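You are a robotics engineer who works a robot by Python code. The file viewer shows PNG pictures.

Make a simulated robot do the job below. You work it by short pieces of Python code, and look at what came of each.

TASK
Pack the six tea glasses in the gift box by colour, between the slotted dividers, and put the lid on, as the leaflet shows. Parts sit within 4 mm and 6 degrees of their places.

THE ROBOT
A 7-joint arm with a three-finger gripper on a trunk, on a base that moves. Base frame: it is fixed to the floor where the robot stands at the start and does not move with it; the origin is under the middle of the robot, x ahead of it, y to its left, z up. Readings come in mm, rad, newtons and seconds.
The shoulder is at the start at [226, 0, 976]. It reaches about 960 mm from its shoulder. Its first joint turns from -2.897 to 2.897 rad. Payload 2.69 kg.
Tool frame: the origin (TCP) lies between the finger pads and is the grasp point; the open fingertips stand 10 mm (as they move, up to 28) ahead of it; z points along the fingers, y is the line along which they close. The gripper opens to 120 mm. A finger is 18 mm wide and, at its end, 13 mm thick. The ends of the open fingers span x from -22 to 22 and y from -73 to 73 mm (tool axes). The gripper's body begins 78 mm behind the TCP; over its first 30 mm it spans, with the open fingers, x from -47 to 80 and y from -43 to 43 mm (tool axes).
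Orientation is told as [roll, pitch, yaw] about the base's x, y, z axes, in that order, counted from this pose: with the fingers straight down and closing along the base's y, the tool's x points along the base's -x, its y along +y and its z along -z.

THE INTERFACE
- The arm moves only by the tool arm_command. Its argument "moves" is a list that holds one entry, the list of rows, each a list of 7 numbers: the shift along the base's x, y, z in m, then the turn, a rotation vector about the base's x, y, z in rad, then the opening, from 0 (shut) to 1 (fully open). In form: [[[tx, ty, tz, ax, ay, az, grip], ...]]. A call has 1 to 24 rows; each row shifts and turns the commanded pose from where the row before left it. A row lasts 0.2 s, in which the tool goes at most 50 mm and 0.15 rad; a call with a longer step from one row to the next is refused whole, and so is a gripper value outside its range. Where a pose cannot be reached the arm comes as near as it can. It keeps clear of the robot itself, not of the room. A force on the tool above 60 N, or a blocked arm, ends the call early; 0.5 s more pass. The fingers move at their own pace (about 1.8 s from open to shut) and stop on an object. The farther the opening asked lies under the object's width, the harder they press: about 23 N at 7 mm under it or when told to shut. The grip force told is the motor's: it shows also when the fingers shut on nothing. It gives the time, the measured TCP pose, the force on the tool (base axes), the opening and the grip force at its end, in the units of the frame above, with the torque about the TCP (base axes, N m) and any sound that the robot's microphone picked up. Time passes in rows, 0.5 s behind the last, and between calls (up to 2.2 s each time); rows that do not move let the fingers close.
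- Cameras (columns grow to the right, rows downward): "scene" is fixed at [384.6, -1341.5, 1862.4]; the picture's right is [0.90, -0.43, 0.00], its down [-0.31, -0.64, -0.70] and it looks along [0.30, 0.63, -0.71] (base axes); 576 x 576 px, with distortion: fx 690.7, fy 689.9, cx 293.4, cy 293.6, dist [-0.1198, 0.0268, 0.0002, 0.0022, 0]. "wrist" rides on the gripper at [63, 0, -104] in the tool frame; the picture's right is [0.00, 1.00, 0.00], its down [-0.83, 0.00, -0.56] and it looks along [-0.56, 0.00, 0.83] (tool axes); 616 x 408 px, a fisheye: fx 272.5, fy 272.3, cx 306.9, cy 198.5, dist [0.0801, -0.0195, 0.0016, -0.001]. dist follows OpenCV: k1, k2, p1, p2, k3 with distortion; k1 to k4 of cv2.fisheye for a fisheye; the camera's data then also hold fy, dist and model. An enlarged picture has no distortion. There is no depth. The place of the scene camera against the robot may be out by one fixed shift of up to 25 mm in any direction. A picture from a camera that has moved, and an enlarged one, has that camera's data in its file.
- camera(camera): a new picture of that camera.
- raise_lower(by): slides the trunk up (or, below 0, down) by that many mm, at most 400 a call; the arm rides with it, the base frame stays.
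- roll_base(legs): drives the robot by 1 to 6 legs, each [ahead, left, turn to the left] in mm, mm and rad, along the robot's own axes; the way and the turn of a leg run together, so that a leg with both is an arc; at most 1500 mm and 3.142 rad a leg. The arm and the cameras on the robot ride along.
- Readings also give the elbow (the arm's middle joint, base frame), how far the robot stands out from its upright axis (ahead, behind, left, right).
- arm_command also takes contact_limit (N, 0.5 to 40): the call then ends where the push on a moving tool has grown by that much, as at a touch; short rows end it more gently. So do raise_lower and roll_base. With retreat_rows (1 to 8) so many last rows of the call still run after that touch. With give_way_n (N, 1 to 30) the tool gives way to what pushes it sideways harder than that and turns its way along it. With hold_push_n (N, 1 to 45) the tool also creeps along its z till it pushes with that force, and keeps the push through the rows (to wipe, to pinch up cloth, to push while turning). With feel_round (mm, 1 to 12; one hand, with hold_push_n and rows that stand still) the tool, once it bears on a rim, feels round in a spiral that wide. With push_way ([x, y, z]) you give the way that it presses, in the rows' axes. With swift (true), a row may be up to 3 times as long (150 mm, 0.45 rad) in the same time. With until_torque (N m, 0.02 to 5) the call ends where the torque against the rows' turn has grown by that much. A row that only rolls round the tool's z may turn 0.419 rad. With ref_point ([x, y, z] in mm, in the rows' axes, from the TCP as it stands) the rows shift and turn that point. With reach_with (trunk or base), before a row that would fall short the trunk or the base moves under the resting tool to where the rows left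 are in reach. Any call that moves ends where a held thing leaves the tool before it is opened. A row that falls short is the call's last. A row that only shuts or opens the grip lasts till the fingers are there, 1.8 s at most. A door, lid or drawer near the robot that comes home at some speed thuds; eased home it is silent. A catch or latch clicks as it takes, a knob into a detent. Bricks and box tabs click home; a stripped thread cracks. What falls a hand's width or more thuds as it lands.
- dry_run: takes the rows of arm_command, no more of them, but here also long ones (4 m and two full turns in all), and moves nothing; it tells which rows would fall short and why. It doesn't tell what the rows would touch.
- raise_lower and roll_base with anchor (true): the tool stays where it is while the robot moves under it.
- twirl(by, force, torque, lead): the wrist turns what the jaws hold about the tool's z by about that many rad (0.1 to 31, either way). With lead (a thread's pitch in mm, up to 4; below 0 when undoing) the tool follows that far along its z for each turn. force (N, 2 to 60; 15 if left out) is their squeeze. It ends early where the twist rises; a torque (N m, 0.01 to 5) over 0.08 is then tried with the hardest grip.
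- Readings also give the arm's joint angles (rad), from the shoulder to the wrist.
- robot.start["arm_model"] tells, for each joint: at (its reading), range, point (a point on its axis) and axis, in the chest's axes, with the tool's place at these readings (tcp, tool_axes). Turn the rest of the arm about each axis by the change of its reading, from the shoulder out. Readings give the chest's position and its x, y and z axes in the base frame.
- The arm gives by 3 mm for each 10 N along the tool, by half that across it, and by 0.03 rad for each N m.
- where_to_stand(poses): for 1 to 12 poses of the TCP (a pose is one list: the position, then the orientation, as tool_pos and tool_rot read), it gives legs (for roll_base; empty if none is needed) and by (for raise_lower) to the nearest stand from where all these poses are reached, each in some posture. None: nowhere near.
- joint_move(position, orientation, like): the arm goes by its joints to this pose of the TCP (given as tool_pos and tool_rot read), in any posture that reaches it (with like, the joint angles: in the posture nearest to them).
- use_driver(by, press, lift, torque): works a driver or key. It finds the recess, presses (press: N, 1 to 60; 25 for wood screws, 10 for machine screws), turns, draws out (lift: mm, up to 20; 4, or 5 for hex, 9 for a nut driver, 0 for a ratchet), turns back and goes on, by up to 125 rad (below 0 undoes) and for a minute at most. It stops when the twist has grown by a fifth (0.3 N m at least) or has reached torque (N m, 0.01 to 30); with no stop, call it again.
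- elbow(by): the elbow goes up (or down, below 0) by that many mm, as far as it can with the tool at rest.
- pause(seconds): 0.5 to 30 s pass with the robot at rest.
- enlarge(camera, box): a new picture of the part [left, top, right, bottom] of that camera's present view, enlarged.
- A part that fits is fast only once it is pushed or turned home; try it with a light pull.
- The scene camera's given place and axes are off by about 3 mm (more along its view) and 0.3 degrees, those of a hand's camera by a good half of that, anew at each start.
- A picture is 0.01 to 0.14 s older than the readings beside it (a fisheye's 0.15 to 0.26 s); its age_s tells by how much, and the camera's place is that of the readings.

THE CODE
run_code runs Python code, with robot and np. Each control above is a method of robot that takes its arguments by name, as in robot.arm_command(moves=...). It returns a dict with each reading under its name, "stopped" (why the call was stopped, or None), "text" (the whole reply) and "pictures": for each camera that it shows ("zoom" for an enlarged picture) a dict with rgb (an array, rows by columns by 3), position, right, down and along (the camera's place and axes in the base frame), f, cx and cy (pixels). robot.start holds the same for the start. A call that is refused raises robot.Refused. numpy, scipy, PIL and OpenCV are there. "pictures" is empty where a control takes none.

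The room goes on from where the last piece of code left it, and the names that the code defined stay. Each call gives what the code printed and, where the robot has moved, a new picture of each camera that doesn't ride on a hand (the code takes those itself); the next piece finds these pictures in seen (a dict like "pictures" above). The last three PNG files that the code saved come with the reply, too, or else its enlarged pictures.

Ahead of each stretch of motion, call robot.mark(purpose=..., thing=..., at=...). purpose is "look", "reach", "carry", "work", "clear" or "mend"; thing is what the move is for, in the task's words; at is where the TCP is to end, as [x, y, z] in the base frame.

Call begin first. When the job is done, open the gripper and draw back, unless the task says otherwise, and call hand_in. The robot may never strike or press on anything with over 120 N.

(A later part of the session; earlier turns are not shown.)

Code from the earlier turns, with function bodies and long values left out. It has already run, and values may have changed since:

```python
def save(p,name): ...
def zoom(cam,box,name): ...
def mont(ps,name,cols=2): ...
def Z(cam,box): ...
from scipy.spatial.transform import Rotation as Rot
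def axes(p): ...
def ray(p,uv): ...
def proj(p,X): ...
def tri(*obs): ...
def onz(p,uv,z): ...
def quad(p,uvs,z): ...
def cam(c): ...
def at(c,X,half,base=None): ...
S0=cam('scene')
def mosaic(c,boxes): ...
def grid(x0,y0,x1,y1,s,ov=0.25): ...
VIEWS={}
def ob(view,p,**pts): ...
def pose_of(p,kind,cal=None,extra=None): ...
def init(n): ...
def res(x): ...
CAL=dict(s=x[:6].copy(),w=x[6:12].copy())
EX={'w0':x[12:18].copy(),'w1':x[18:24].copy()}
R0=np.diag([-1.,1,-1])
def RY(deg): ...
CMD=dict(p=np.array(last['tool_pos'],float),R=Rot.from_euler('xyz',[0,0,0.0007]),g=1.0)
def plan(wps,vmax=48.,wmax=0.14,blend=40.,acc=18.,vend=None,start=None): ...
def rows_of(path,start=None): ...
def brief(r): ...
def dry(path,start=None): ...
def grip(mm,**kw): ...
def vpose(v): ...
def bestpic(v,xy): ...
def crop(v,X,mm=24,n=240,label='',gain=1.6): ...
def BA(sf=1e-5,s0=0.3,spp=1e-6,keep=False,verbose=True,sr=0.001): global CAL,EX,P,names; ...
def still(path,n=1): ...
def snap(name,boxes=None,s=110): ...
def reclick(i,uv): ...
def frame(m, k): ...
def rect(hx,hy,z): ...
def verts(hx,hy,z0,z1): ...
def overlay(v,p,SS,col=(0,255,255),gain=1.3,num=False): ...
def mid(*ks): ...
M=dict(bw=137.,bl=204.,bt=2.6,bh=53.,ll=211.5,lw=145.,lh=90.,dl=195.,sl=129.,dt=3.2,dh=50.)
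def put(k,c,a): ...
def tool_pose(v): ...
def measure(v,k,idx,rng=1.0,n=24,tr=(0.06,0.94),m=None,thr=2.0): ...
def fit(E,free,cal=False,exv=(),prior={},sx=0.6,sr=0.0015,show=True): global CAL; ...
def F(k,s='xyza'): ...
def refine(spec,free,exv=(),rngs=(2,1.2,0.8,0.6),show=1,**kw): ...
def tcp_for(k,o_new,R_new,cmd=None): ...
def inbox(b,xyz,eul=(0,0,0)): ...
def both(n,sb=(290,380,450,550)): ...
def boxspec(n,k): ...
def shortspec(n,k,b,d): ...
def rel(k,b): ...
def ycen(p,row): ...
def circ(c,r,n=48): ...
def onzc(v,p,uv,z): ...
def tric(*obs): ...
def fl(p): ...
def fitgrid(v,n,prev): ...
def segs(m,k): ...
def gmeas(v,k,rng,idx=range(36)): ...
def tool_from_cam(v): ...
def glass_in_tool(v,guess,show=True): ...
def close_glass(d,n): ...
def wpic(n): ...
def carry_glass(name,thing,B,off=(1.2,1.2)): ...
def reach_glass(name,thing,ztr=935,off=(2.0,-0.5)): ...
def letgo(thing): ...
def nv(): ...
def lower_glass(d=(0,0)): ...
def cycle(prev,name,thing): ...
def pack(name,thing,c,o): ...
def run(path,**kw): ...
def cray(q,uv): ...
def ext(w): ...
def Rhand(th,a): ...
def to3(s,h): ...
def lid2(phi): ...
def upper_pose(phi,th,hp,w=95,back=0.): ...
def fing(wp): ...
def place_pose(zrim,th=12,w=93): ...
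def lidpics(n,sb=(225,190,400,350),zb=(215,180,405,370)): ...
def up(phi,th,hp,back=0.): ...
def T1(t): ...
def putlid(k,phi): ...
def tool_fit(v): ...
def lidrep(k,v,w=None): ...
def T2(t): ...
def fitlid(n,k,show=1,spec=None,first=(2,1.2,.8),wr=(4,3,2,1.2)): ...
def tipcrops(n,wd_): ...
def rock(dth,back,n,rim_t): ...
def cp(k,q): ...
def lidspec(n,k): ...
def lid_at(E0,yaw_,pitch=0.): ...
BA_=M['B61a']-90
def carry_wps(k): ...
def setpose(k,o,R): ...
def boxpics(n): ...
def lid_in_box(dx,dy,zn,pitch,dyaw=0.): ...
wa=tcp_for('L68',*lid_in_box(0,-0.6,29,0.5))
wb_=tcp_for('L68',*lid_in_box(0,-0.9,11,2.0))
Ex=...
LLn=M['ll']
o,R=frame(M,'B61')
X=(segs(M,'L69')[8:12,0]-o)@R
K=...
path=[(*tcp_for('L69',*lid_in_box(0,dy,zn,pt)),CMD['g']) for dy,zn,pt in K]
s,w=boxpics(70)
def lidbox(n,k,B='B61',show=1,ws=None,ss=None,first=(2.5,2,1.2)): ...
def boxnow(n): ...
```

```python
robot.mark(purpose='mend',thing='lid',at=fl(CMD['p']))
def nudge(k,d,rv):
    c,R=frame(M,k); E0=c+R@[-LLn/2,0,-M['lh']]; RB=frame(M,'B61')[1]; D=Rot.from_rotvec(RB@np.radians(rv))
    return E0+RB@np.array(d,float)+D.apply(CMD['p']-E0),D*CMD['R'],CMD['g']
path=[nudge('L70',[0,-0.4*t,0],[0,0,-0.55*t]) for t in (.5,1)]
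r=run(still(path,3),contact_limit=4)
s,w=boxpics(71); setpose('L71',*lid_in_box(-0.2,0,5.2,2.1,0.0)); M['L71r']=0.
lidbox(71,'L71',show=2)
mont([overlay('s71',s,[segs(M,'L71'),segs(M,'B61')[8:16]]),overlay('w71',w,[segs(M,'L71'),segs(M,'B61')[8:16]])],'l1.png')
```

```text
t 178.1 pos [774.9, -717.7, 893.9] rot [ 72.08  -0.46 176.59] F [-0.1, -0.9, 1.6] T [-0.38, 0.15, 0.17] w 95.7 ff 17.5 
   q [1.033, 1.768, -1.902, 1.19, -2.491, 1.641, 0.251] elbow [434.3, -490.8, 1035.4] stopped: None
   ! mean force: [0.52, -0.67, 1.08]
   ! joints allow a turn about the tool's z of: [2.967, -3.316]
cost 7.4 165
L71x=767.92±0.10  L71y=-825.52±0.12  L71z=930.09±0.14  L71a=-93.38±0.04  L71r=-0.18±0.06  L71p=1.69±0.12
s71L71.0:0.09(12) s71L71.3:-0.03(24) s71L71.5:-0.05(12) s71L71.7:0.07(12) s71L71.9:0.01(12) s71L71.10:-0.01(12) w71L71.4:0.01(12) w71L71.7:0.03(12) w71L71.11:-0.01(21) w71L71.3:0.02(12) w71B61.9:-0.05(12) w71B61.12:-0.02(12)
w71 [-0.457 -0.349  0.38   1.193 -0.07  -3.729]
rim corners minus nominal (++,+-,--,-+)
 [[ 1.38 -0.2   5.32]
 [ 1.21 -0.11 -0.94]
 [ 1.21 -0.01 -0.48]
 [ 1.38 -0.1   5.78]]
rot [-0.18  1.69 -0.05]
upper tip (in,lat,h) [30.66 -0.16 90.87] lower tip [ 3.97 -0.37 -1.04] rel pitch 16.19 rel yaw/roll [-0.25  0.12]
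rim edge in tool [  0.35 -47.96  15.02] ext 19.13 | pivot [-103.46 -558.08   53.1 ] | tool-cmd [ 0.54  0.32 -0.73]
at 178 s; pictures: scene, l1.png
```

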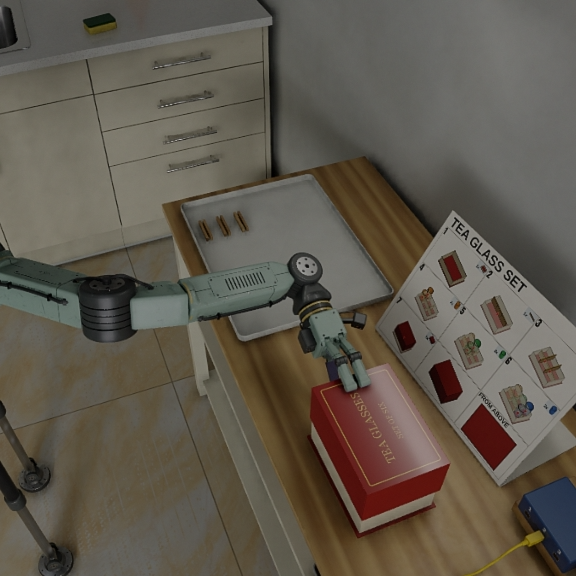

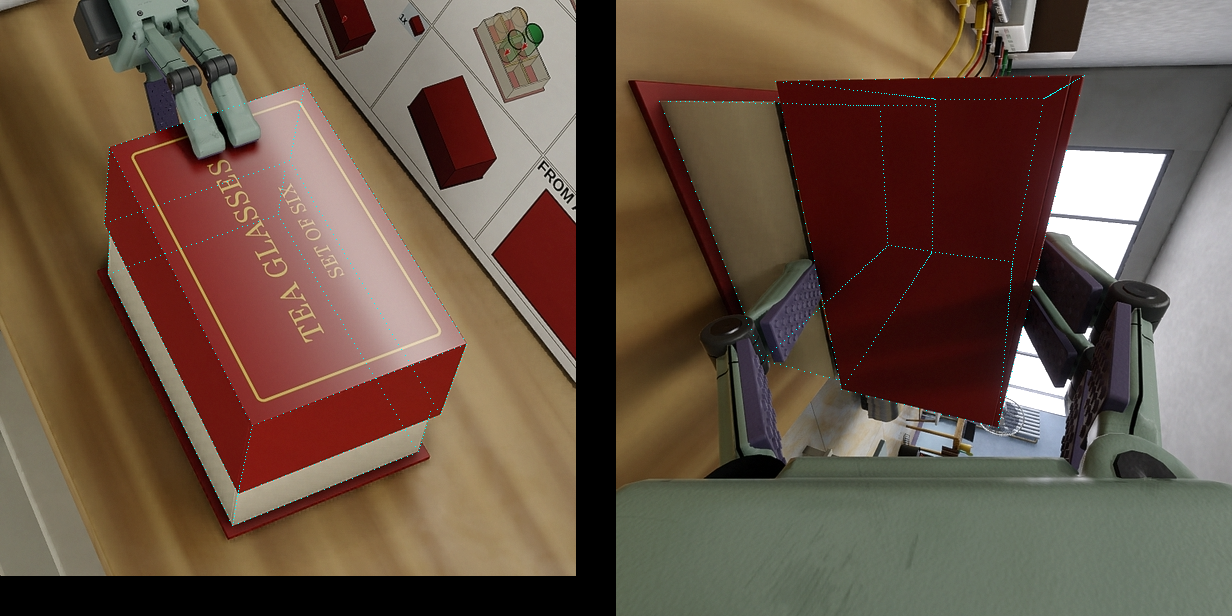

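```python
path=[nudge('L71',d,[0,0,0]) for d in ([-0.5,0,1.2],[-1.0,-0.2,2.2],[-1.2,-0.2,2.2])]
r=run(still(path,3),contact_limit=5)
s,w=boxpics(72); setpose('L72',*lid_in_box(-0.3,-0.3,7.2,2.2,0.0)); M['L72r']=0.
lidbox(72,'L72',show=2)
mont([overlay('s72',s,[segs(M,'L72'),segs(M,'B61')[8:16]]),overlay('w72',w,[segs(M,'L72'),segs(M,'B61')[8:16]])],'l1.png')
```

```text
t 179.5 pos [772.8, -717.6, 894.6] rot [ 71.28  -0.29 176.24] F [0.4, -0.3, -1.0] T [0.12, -0.01, 0.04] w 95.7 ff 17.8 
   q [1.037, 1.77, -1.892, 1.189, -2.478, 1.642, 0.246] elbow [433.4, -492.3, 1035.4] stopped: None
   ! mean force: [-0.16, 0.15, -0.85]
   ! joints allow a turn about the tool's z of: [2.967, -3.316]
cost 4.5 168
L72x=765.74±0.10  L72y=-826.65±0.12  L72z=929.97±0.14  L72a=-93.69±0.04  L72r=-0.01±0.06  L72p=2.55±0.12
s72L72.0:0.09(12) s72L72.3:-0.03(24) s72L72.5:-0.05(12) s72L72.7:0.06(12) s72L72.9:0.02(12) s72L72.10:0.02(12) w72L72.4:0.00(12) w72L72.7:0.02(12) w72L72.11:0.01(24) w72L72.3:0.01(12) w72B61.9:-0.02(12) w72B61.12:0.00(12)
w72 [-0.304 -0.001 -0.07   0.687  0.158 -3.19 ]
rim corners minus nominal (++,+-,--,-+)
 [[ 0.13 -0.56  7.05]
 [-1.2  -0.35 -2.38]
 [-1.2   0.56 -2.35]
 [ 0.14  0.35  7.08]]
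rot [-0.01  2.55 -0.36]
upper tip (in,lat,h) [30.49 -0.1  90.89] lower tip [ 3.85 -0.41 -1.02] rel pitch 16.17 rel yaw/roll [-0.15  0.19]
rim edge in tool [  0.4  -47.94  15.14] ext 19.13 | pivot [-105.87 -557.95   51.45] | tool-cmd [ 0.33 -0.05 -1.4 ]
at 180 s; pictures: scene, l1.png
```

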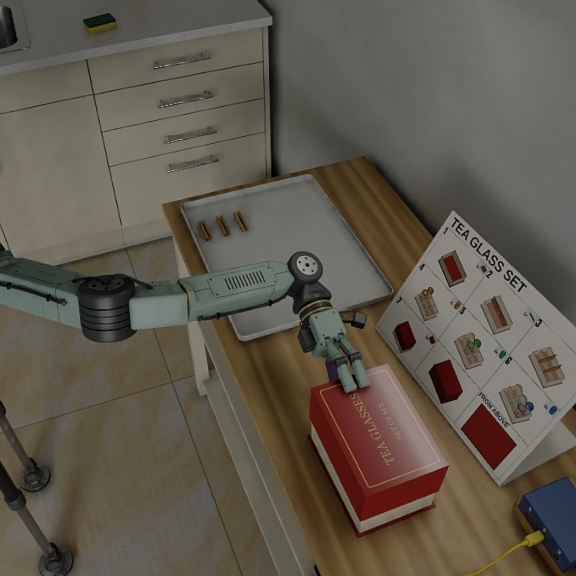

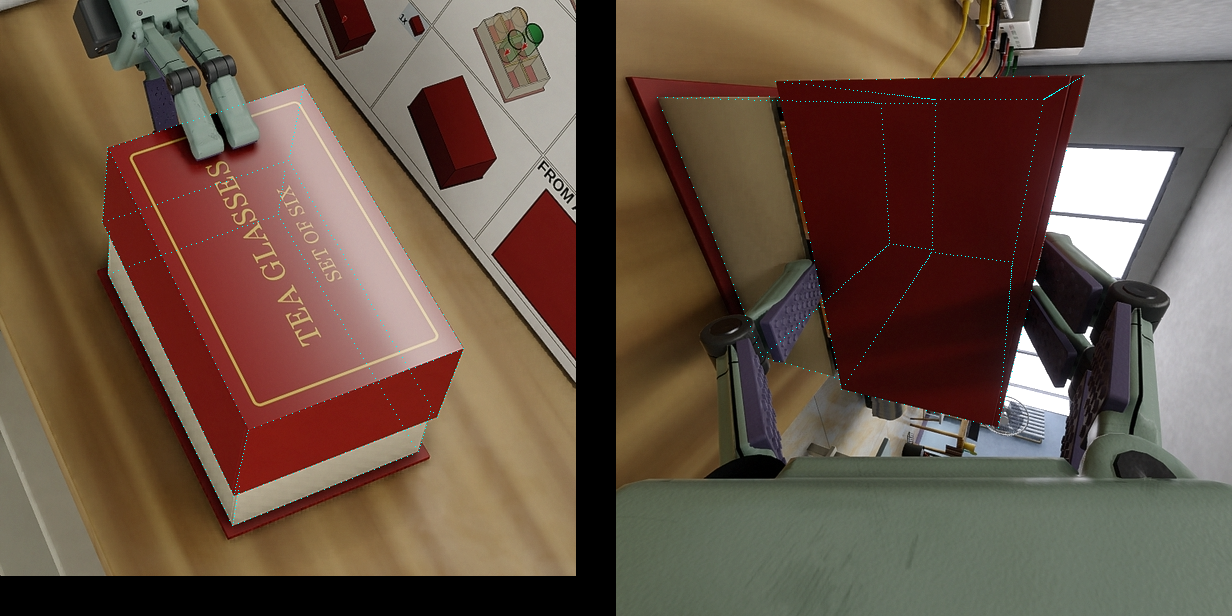

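```python
robot.mark(purpose='carry',thing='lid',at=fl(CMD['p']+[0,1.4,-42]))
D=[(0.6,1),(1.1,2.2),(1.4,3.5),(1.4,5),(1.4,6.5),(1.4,8),(1.4,9.5),(1.4,11),(1.4,13),(1.3,15.5),(1.3,19),(1.3,23),(1.3,27),(1.3,31),(1.3,35),(1.3,38.5),(1.3,41),(1.3,42.5)]
path=[nudge('L72',[0,dy,-dz],[0,0,0]) for dy,dz in D]
r=run(still(path,2),contact_limit=4)
s,w=boxpics(73); zn=7+r['tool_pos'][2]-894.6; setpose('L73',*lid_in_box(0,1,zn,2.4,-0.2))
mont([overlay('s73',s,[segs(M,'L73'),segs(M,'B61')[8:16]]),overlay('w73',w,[segs(M,'L73'),segs(M,'B61')[8:16]])],'l1.png')
```

```text
t 183.9 pos [771.7, -716.8, 853.0] rot [ 71.45  -0.34 176.47] F [0.2, -1.2, -1.4] T [0.11, -0.04, 0.12] w 95.7 ff 17.2 
   q [1.018, 1.747, -1.984, 1.19, -2.456, 1.607, 0.333] elbow [439.7, -490.5, 1022.7] stopped: None
   ! mean force: [-0.32, -0.27, -1.27]
   ! joints allow a turn about the tool's z of: [2.793, -3.491]
at 184 s; pictures: scene, l1.png
```

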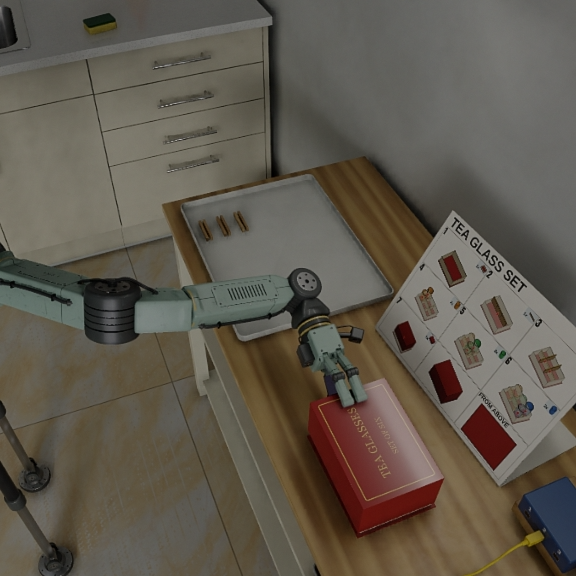

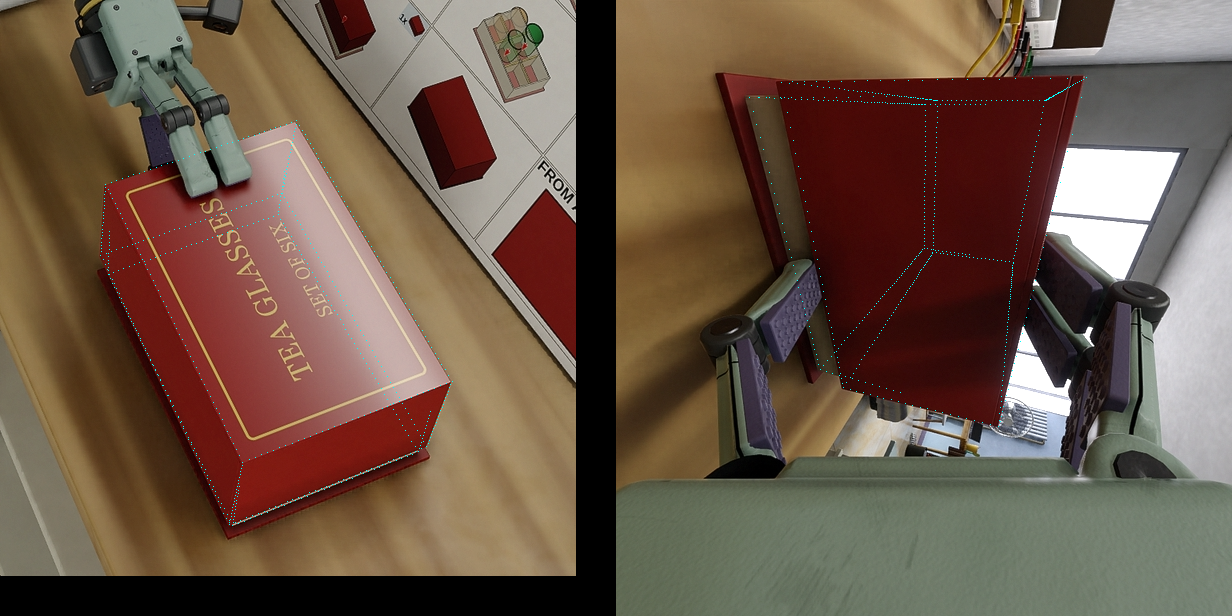

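```python
RB=frame(M,'B61')[1]; p=CMD['p'].copy(); Q=CMD['R']
robot.mark(purpose='clear',thing='lid',at=fl(p+RB@[0,14,3]))
path=[(p+RB@np.array(d,float),Q,g/120.) for d,g in (([0,0,-1],96),([0,0,-1],101),([0,1,-1],101),([0,2.5,-0.5],101),([0,5,0],101),([0,9,1.5],101),([0,14,3],101))]
r=run(still(path,2),contact_limit=10)
s,w=boxpics(74); setpose('L74',*lid_in_box(0,0,-M['bh'],0,0))
mont([overlay('s74',s,[segs(M,'L74')]),overlay('w74',w,[segs(M,'L74')])],'l1.png')
```

```text
t 185.9 pos [774.0, -701.6, 856.6] rot [ 71.22  -0.29 176.41] F [0.0, 0.6, 0.3] T [-0.02, 0.02, 0.0] w 100.6 ff 0.0 
   q [1.011, 1.758, -1.977, 1.222, -2.447, 1.639, 0.344] elbow [441.7, -489.9, 1030.0] stopped: None
   ! mean force: [0.52, 0.01, -0.16]
   ! joints allow a turn about the tool's z of: [2.793, -3.491]
at 186 s; pictures: scene, l1.png
```

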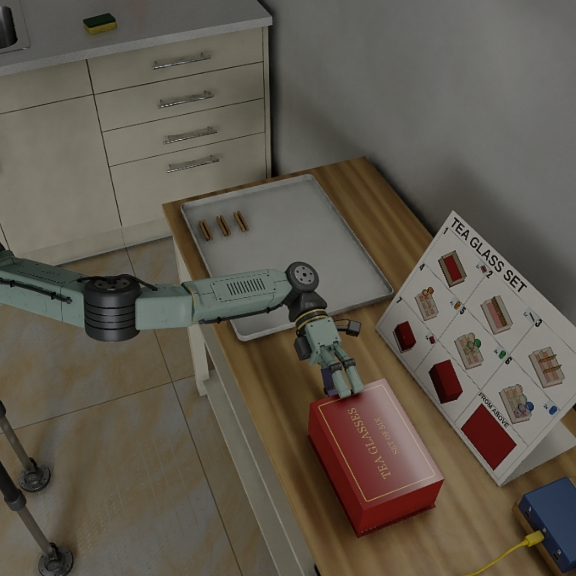

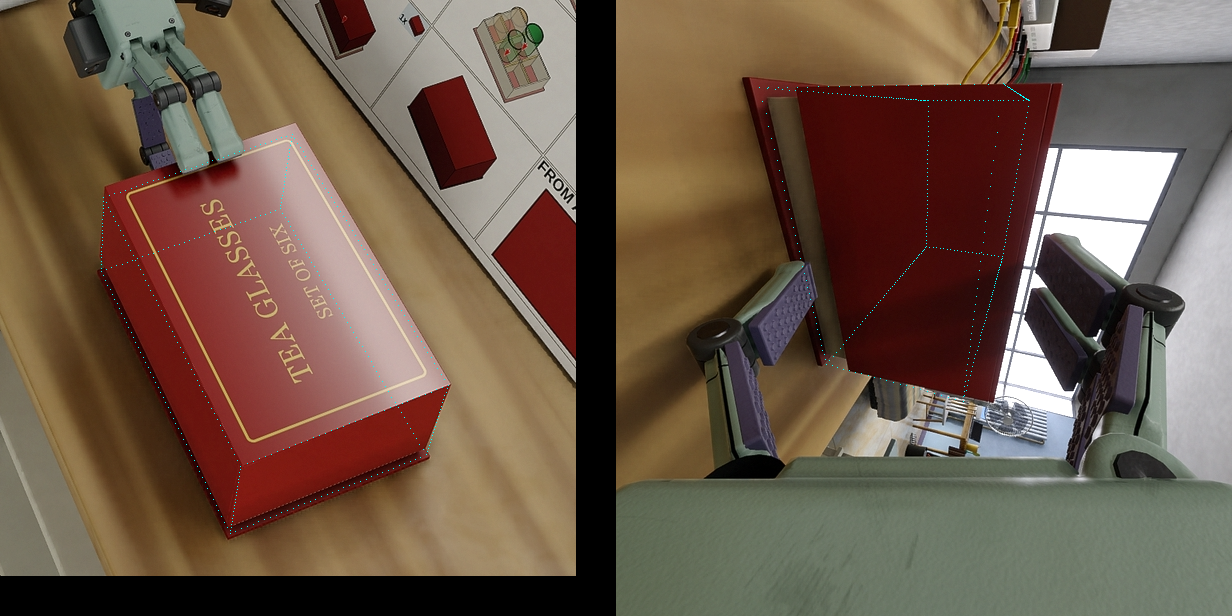

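```python
setpose('L74',*lid_in_box(-0.5,1,-36.3,2.7,0.1))
spec=[('w74','L74',[4,(7,.2,.9),11,3]),('s74','L74',[0,(3,.03,.2),(3,.75,.97),5,7])]
_=fitlid(74,'L74',spec=spec,show=2)
o,R=frame(M,'B61'); X=(segs(M,'L74')[8:12,0]-o)@R; print((X-np.sign(X)*[M['lw']/2,M['ll']/2,0]+[0,0,M['bh']]).round(2))
mont([overlay('s74',s,[segs(M,'L74')]),overlay('w74',w,[segs(M,'L74')])],'l1.png')
```

```text
cost 4.6 108
L74x=765.19±0.23  L74y=-826.22±0.26  L74z=886.59±0.45  L74a=-93.36±0.06  L74r=-0.01±0.08  L74p=2.97±0.12
w74L74.4:-0.03(12) w74L74.7:0.02(12) w74L74.11:-0.03(12) w74L74.3:0.02(12) s74L74.0:0.05(12) s74L74.3:-0.01(24) s74L74.5:-0.08(12) s74L74.7:-0.02(12)
w74 [ 0.808  1.046  0.34   0.925 -0.385 -0.568]
upper tip (in,lat,h) [14.24  0.56 97.14] lower tip [-13.08   0.27   0.32] rel pitch 15.76 rel yaw/roll [-0.25  0.16]
rim edge in tool [ -0.23 -47.06  30.3 ] ext 17.63 | pivot [-105.85 -556.86    7.33] | tool-cmd [-0.18  0.29 -0.46]
[[-1.07  0.88 18.01]
 [-1.16  1.16  7.06]
 [-1.16  1.22  7.08]
 [-1.07  0.94 18.04]]
at 186 s; pictures: l1.png
```

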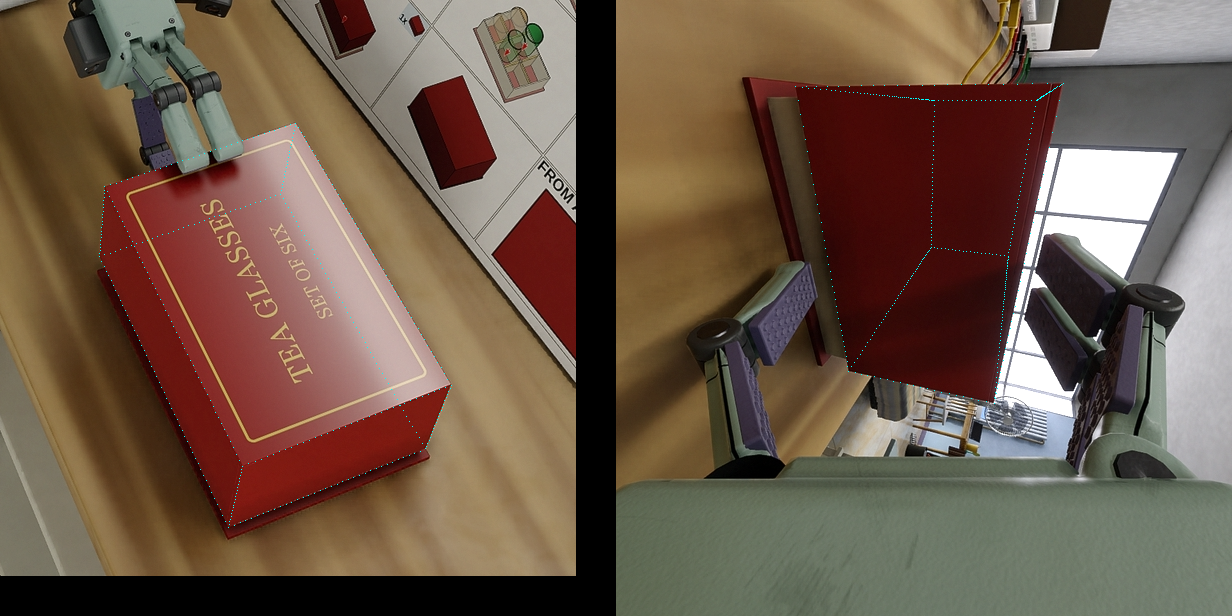

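```python
wd_=100.6; ut=np.array([0,wd_/2,ext(wd_)]); Rt=CMD['R'].as_matrix()@R0; U0=CMD['p']+Rt@ut; print(U0)
def press_pose(dth,fw,dz):
    Rn=Rot.from_rotvec(Rt[:,0]*np.radians(dth))*CMD['R']; return U0+RB@[0,-fw,-dz]-(Rn.as_matrix()@R0)@ut,Rn,CMD['g']
K=[(3,4,.5),(7,10,2),(11,14,4),(14,15,6.5),(16,15,8.5),(18,14.8,10.5),(20,14.5,13),(22,14,15.5),(24,14,18),(26,14,20.5),(27,14,23),(27,14,25),(27,14,26.5),(27,14,28),(27,14,29.3),(27,14,30.5)]
path=[press_pose(*k) for k in K]
print([round(float((a+(b.as_matrix()@R0)@[0,-wd_/2-13,ext(wd_)])[2]),1) for a,b,c in path])
robot.mark(purpose='work',thing='lid',at=fl(path[-1][0]))
r=run(still(path,2),contact_limit=14)
s,w=boxpics(75); setpose('L75',*lid_in_box(0,0,-M['bh'],0,0))
mont([overlay('s75',s,[segs(M,'L75')]),overlay('w75',w,[segs(M,'L75')])],'l1.png')
```

```text
[ 771.127 -735.466  898.36 ]
[792.3, 794.0, 795.7, 796.2, 796.4, 796.7, 796.7, 796.7, 796.8, 797.1, 796.0, 794.0, 792.5, 791.0, 789.7, 788.5]
t 189.7 pos [773.9, -701.7, 848.7] rot [ 45.21  -0.23 176.53] F [0.9, -1.1, 8.1] T [-0.33, -0.02, 0.0] w 103.0 ff 5.3 
   q [1.065, 1.747, -1.754, 1.082, -2.117, 1.557, 0.087] elbow [427.1, -499.1, 1034.9] stopped: None
   ! mean force: [0.77, -1.18, 8.13]
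   ! joints allow a turn about the tool's z of: [3.142, -3.142]
at 190 s; pictures: scene, l1.png
```

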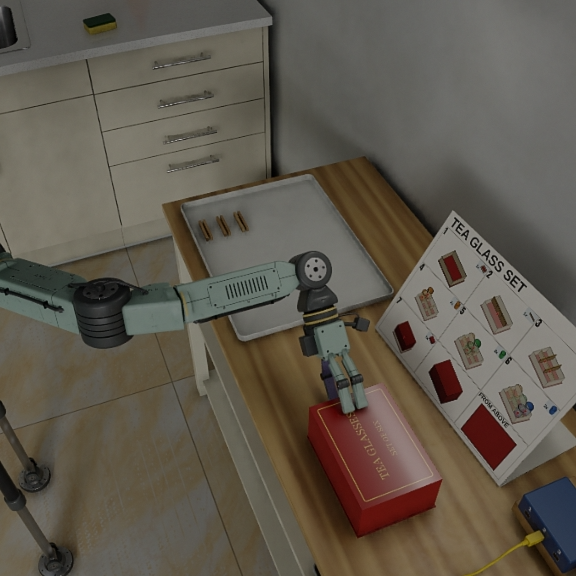

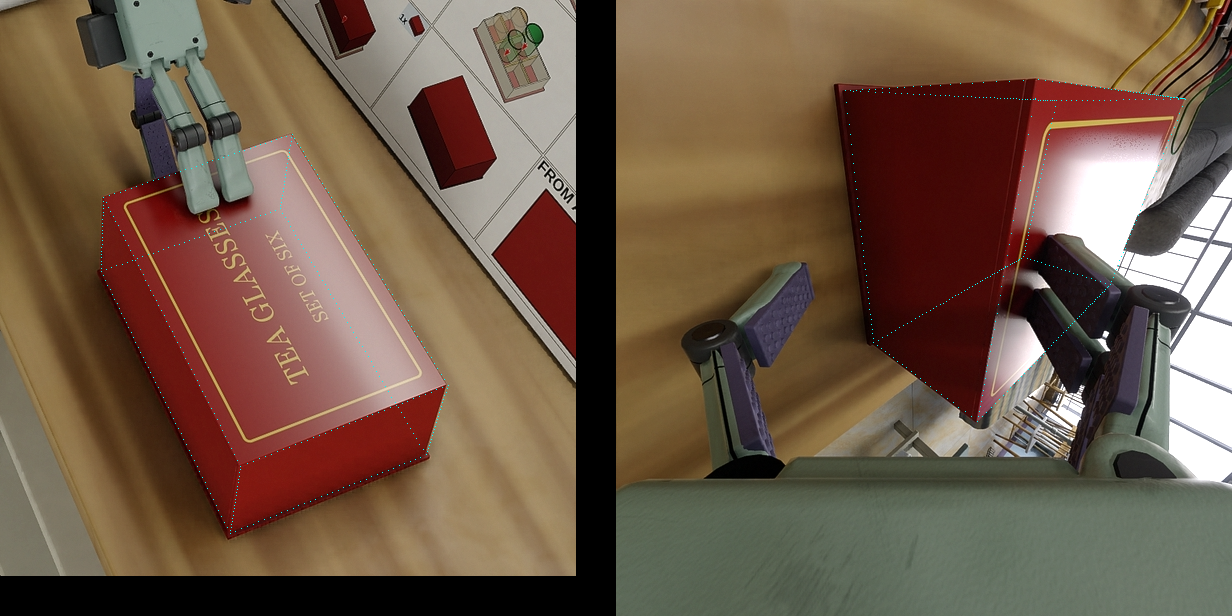

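```python
p=CMD['p'].copy(); e=p+[-60,110,150]
robot.mark(purpose='clear',thing='lid',at=fl(e))
path=plan([(p+RB@[0,8,35],None,105),(e,None,120)],vmax=40,acc=12,blend=25)
r=run(still(path,3))
s,w=boxpics(76); setpose('L76',*lid_in_box(0,0,-M['bh'],0,0))
spec=[('w76','L76',[0,1,2,4,7]),('s76','L76',[0,3,5,(7,.05,.85)])]
_=fitlid(76,'L76',spec=spec,show=2)
o,R=frame(M,'B61'); X=(segs(M,'L76')[8:12,0]-o)@R; print((X-np.sign(X)*[M['lw']/2,M['ll']/2,0]+[0,0,M['bh']]).round(2))
mont([s,w,Z('scene',[335,480,405,550]),Z('scene',[395,460,465,530])],'l1.png')
Sf=cam('scene'); mont([S0,Sf],'l2.png')
```

```text
t 192.0 pos [713.5, -590.4, 994.3] rot [ 44.52  -0.11 176.18] F [-0.2, -0.2, -0.4] T [0.04, 0.03, -0.03] w 117.6 ff 0.1 
   q [1.208, 1.988, -1.536, 1.478, -1.913, 1.869, 0.209] elbow [371.9, -497.1, 1126.9] stopped: None
   ! mean force: [-0.23, 0.24, 0.29]
   ! joints allow a turn about the tool's z of: [2.793, -3.142]
cost 4.1 89
L76x=765.83±0.27  L76y=-821.54±0.30  L76z=874.03±0.53  L76a=-93.36±0.07  L76r=0.02±0.10  L76p=-0.10±0.12
w76L76.0:0.00(5) w76L76.1:-0.06(12) w76L76.2:0.04(12) w76L76.7:-0.03(12) s76L76.0:0.09(12) s76L76.3:-0.12(12) s76L76.5:-0.08(12) s76L76.7:-0.05(12)
w76 [ 0.713 -0.489  0.705  0.792  0.439 -0.842]
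upper tip (in,lat,h) [-71.39 -66.18 244.77] lower tip [-155.59  -65.72  162.67] rel pitch 45.73 rel yaw/roll [-0.27 -0.22]
rim edge in tool [ 66.76 -61.21 235.9 ] ext 11.11 | pivot [-105.46 -557.13    0.33] | tool-cmd [-0.11  0.54 -0.63]
[[-0.66  0.87 -0.29]
 [-0.77  0.87  0.09]
 [-0.77  0.95  0.04]
 [-0.66  0.95 -0.33]]
at 192 s; pictures: scene, l1.png, l2.png
```

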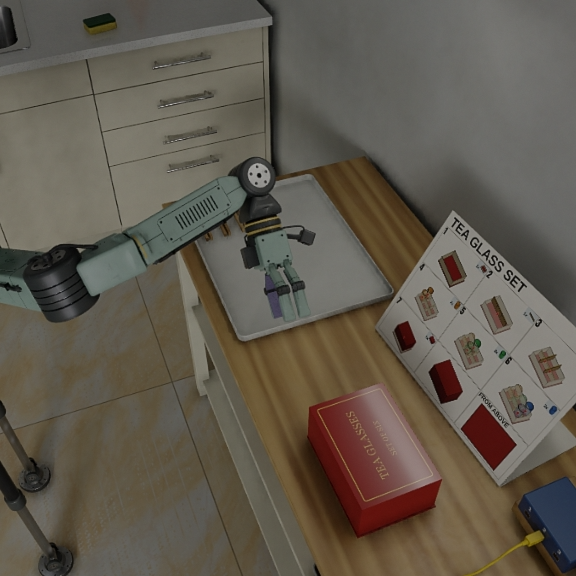

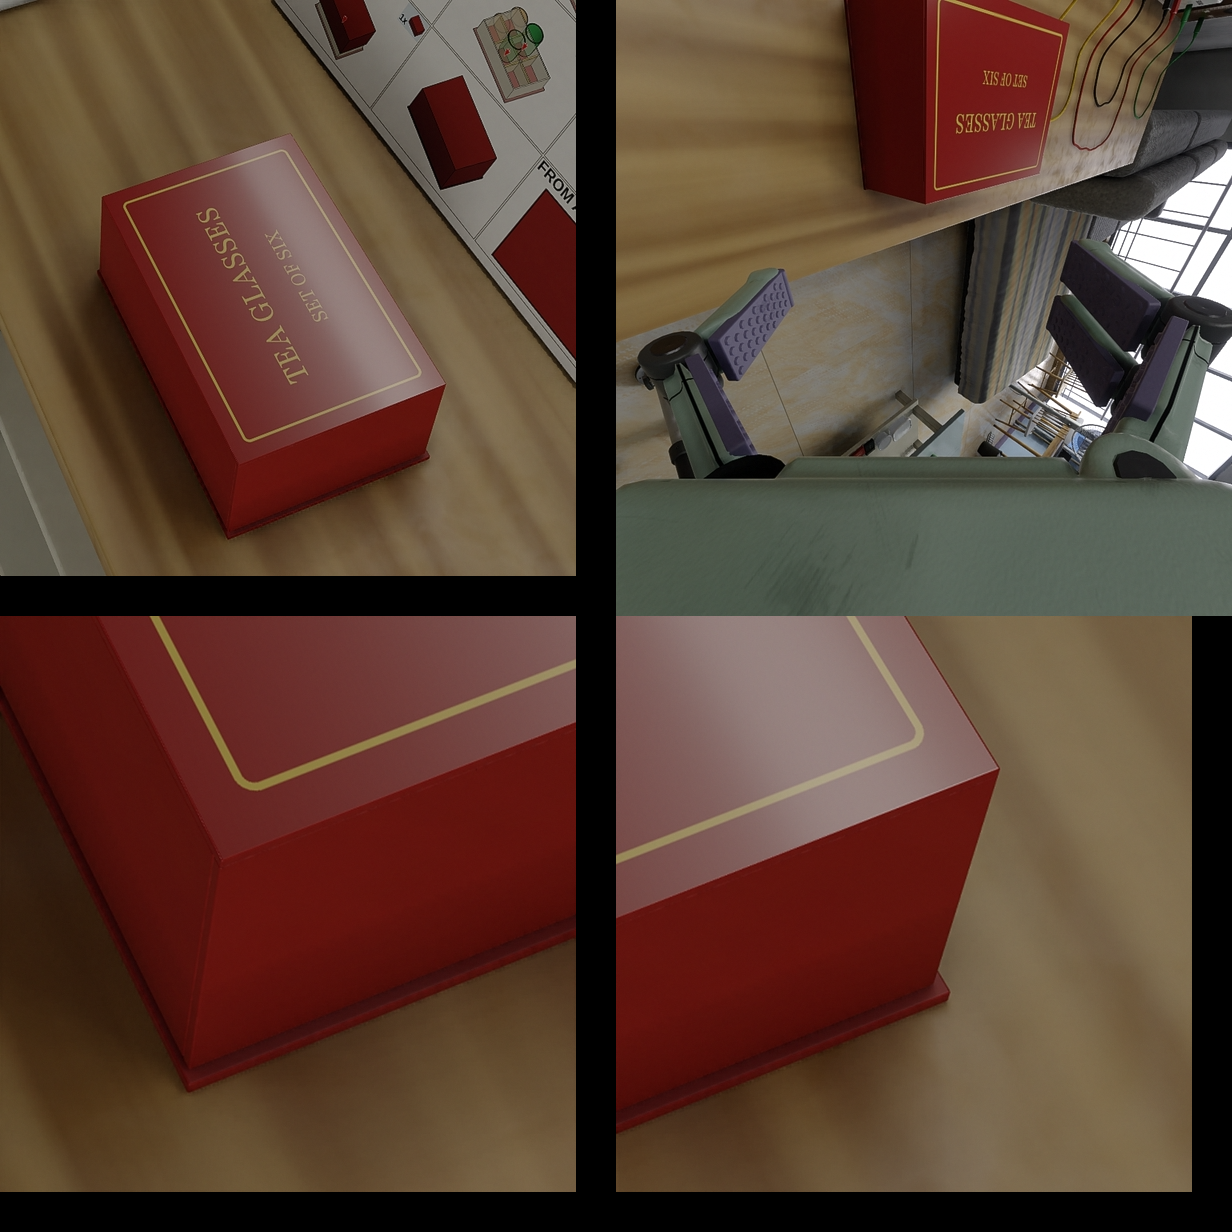

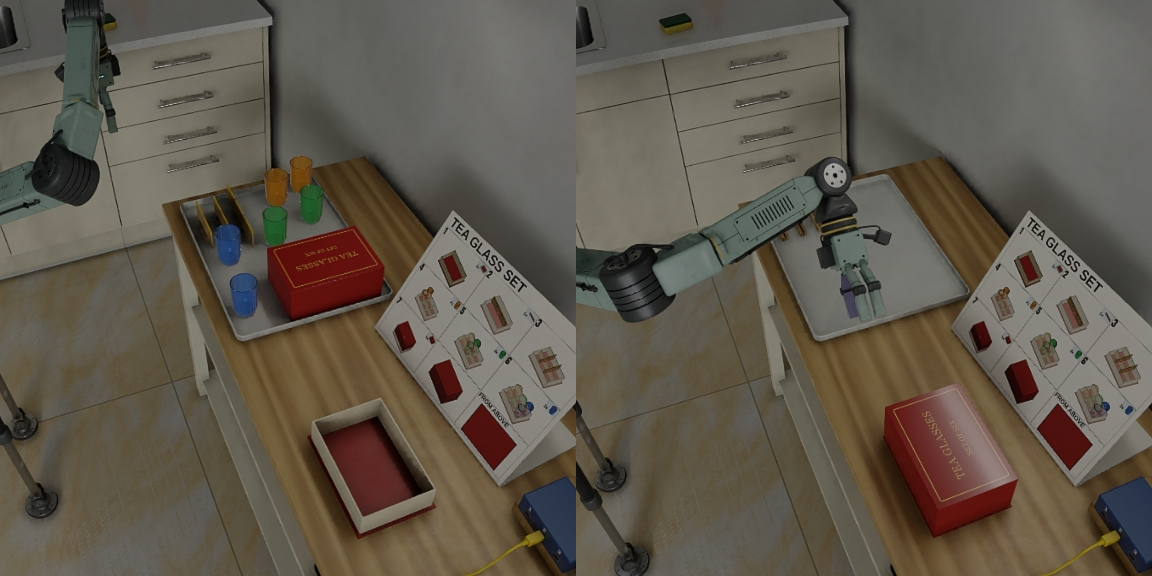

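Request:
hand_in()

```text
Handed in.
```

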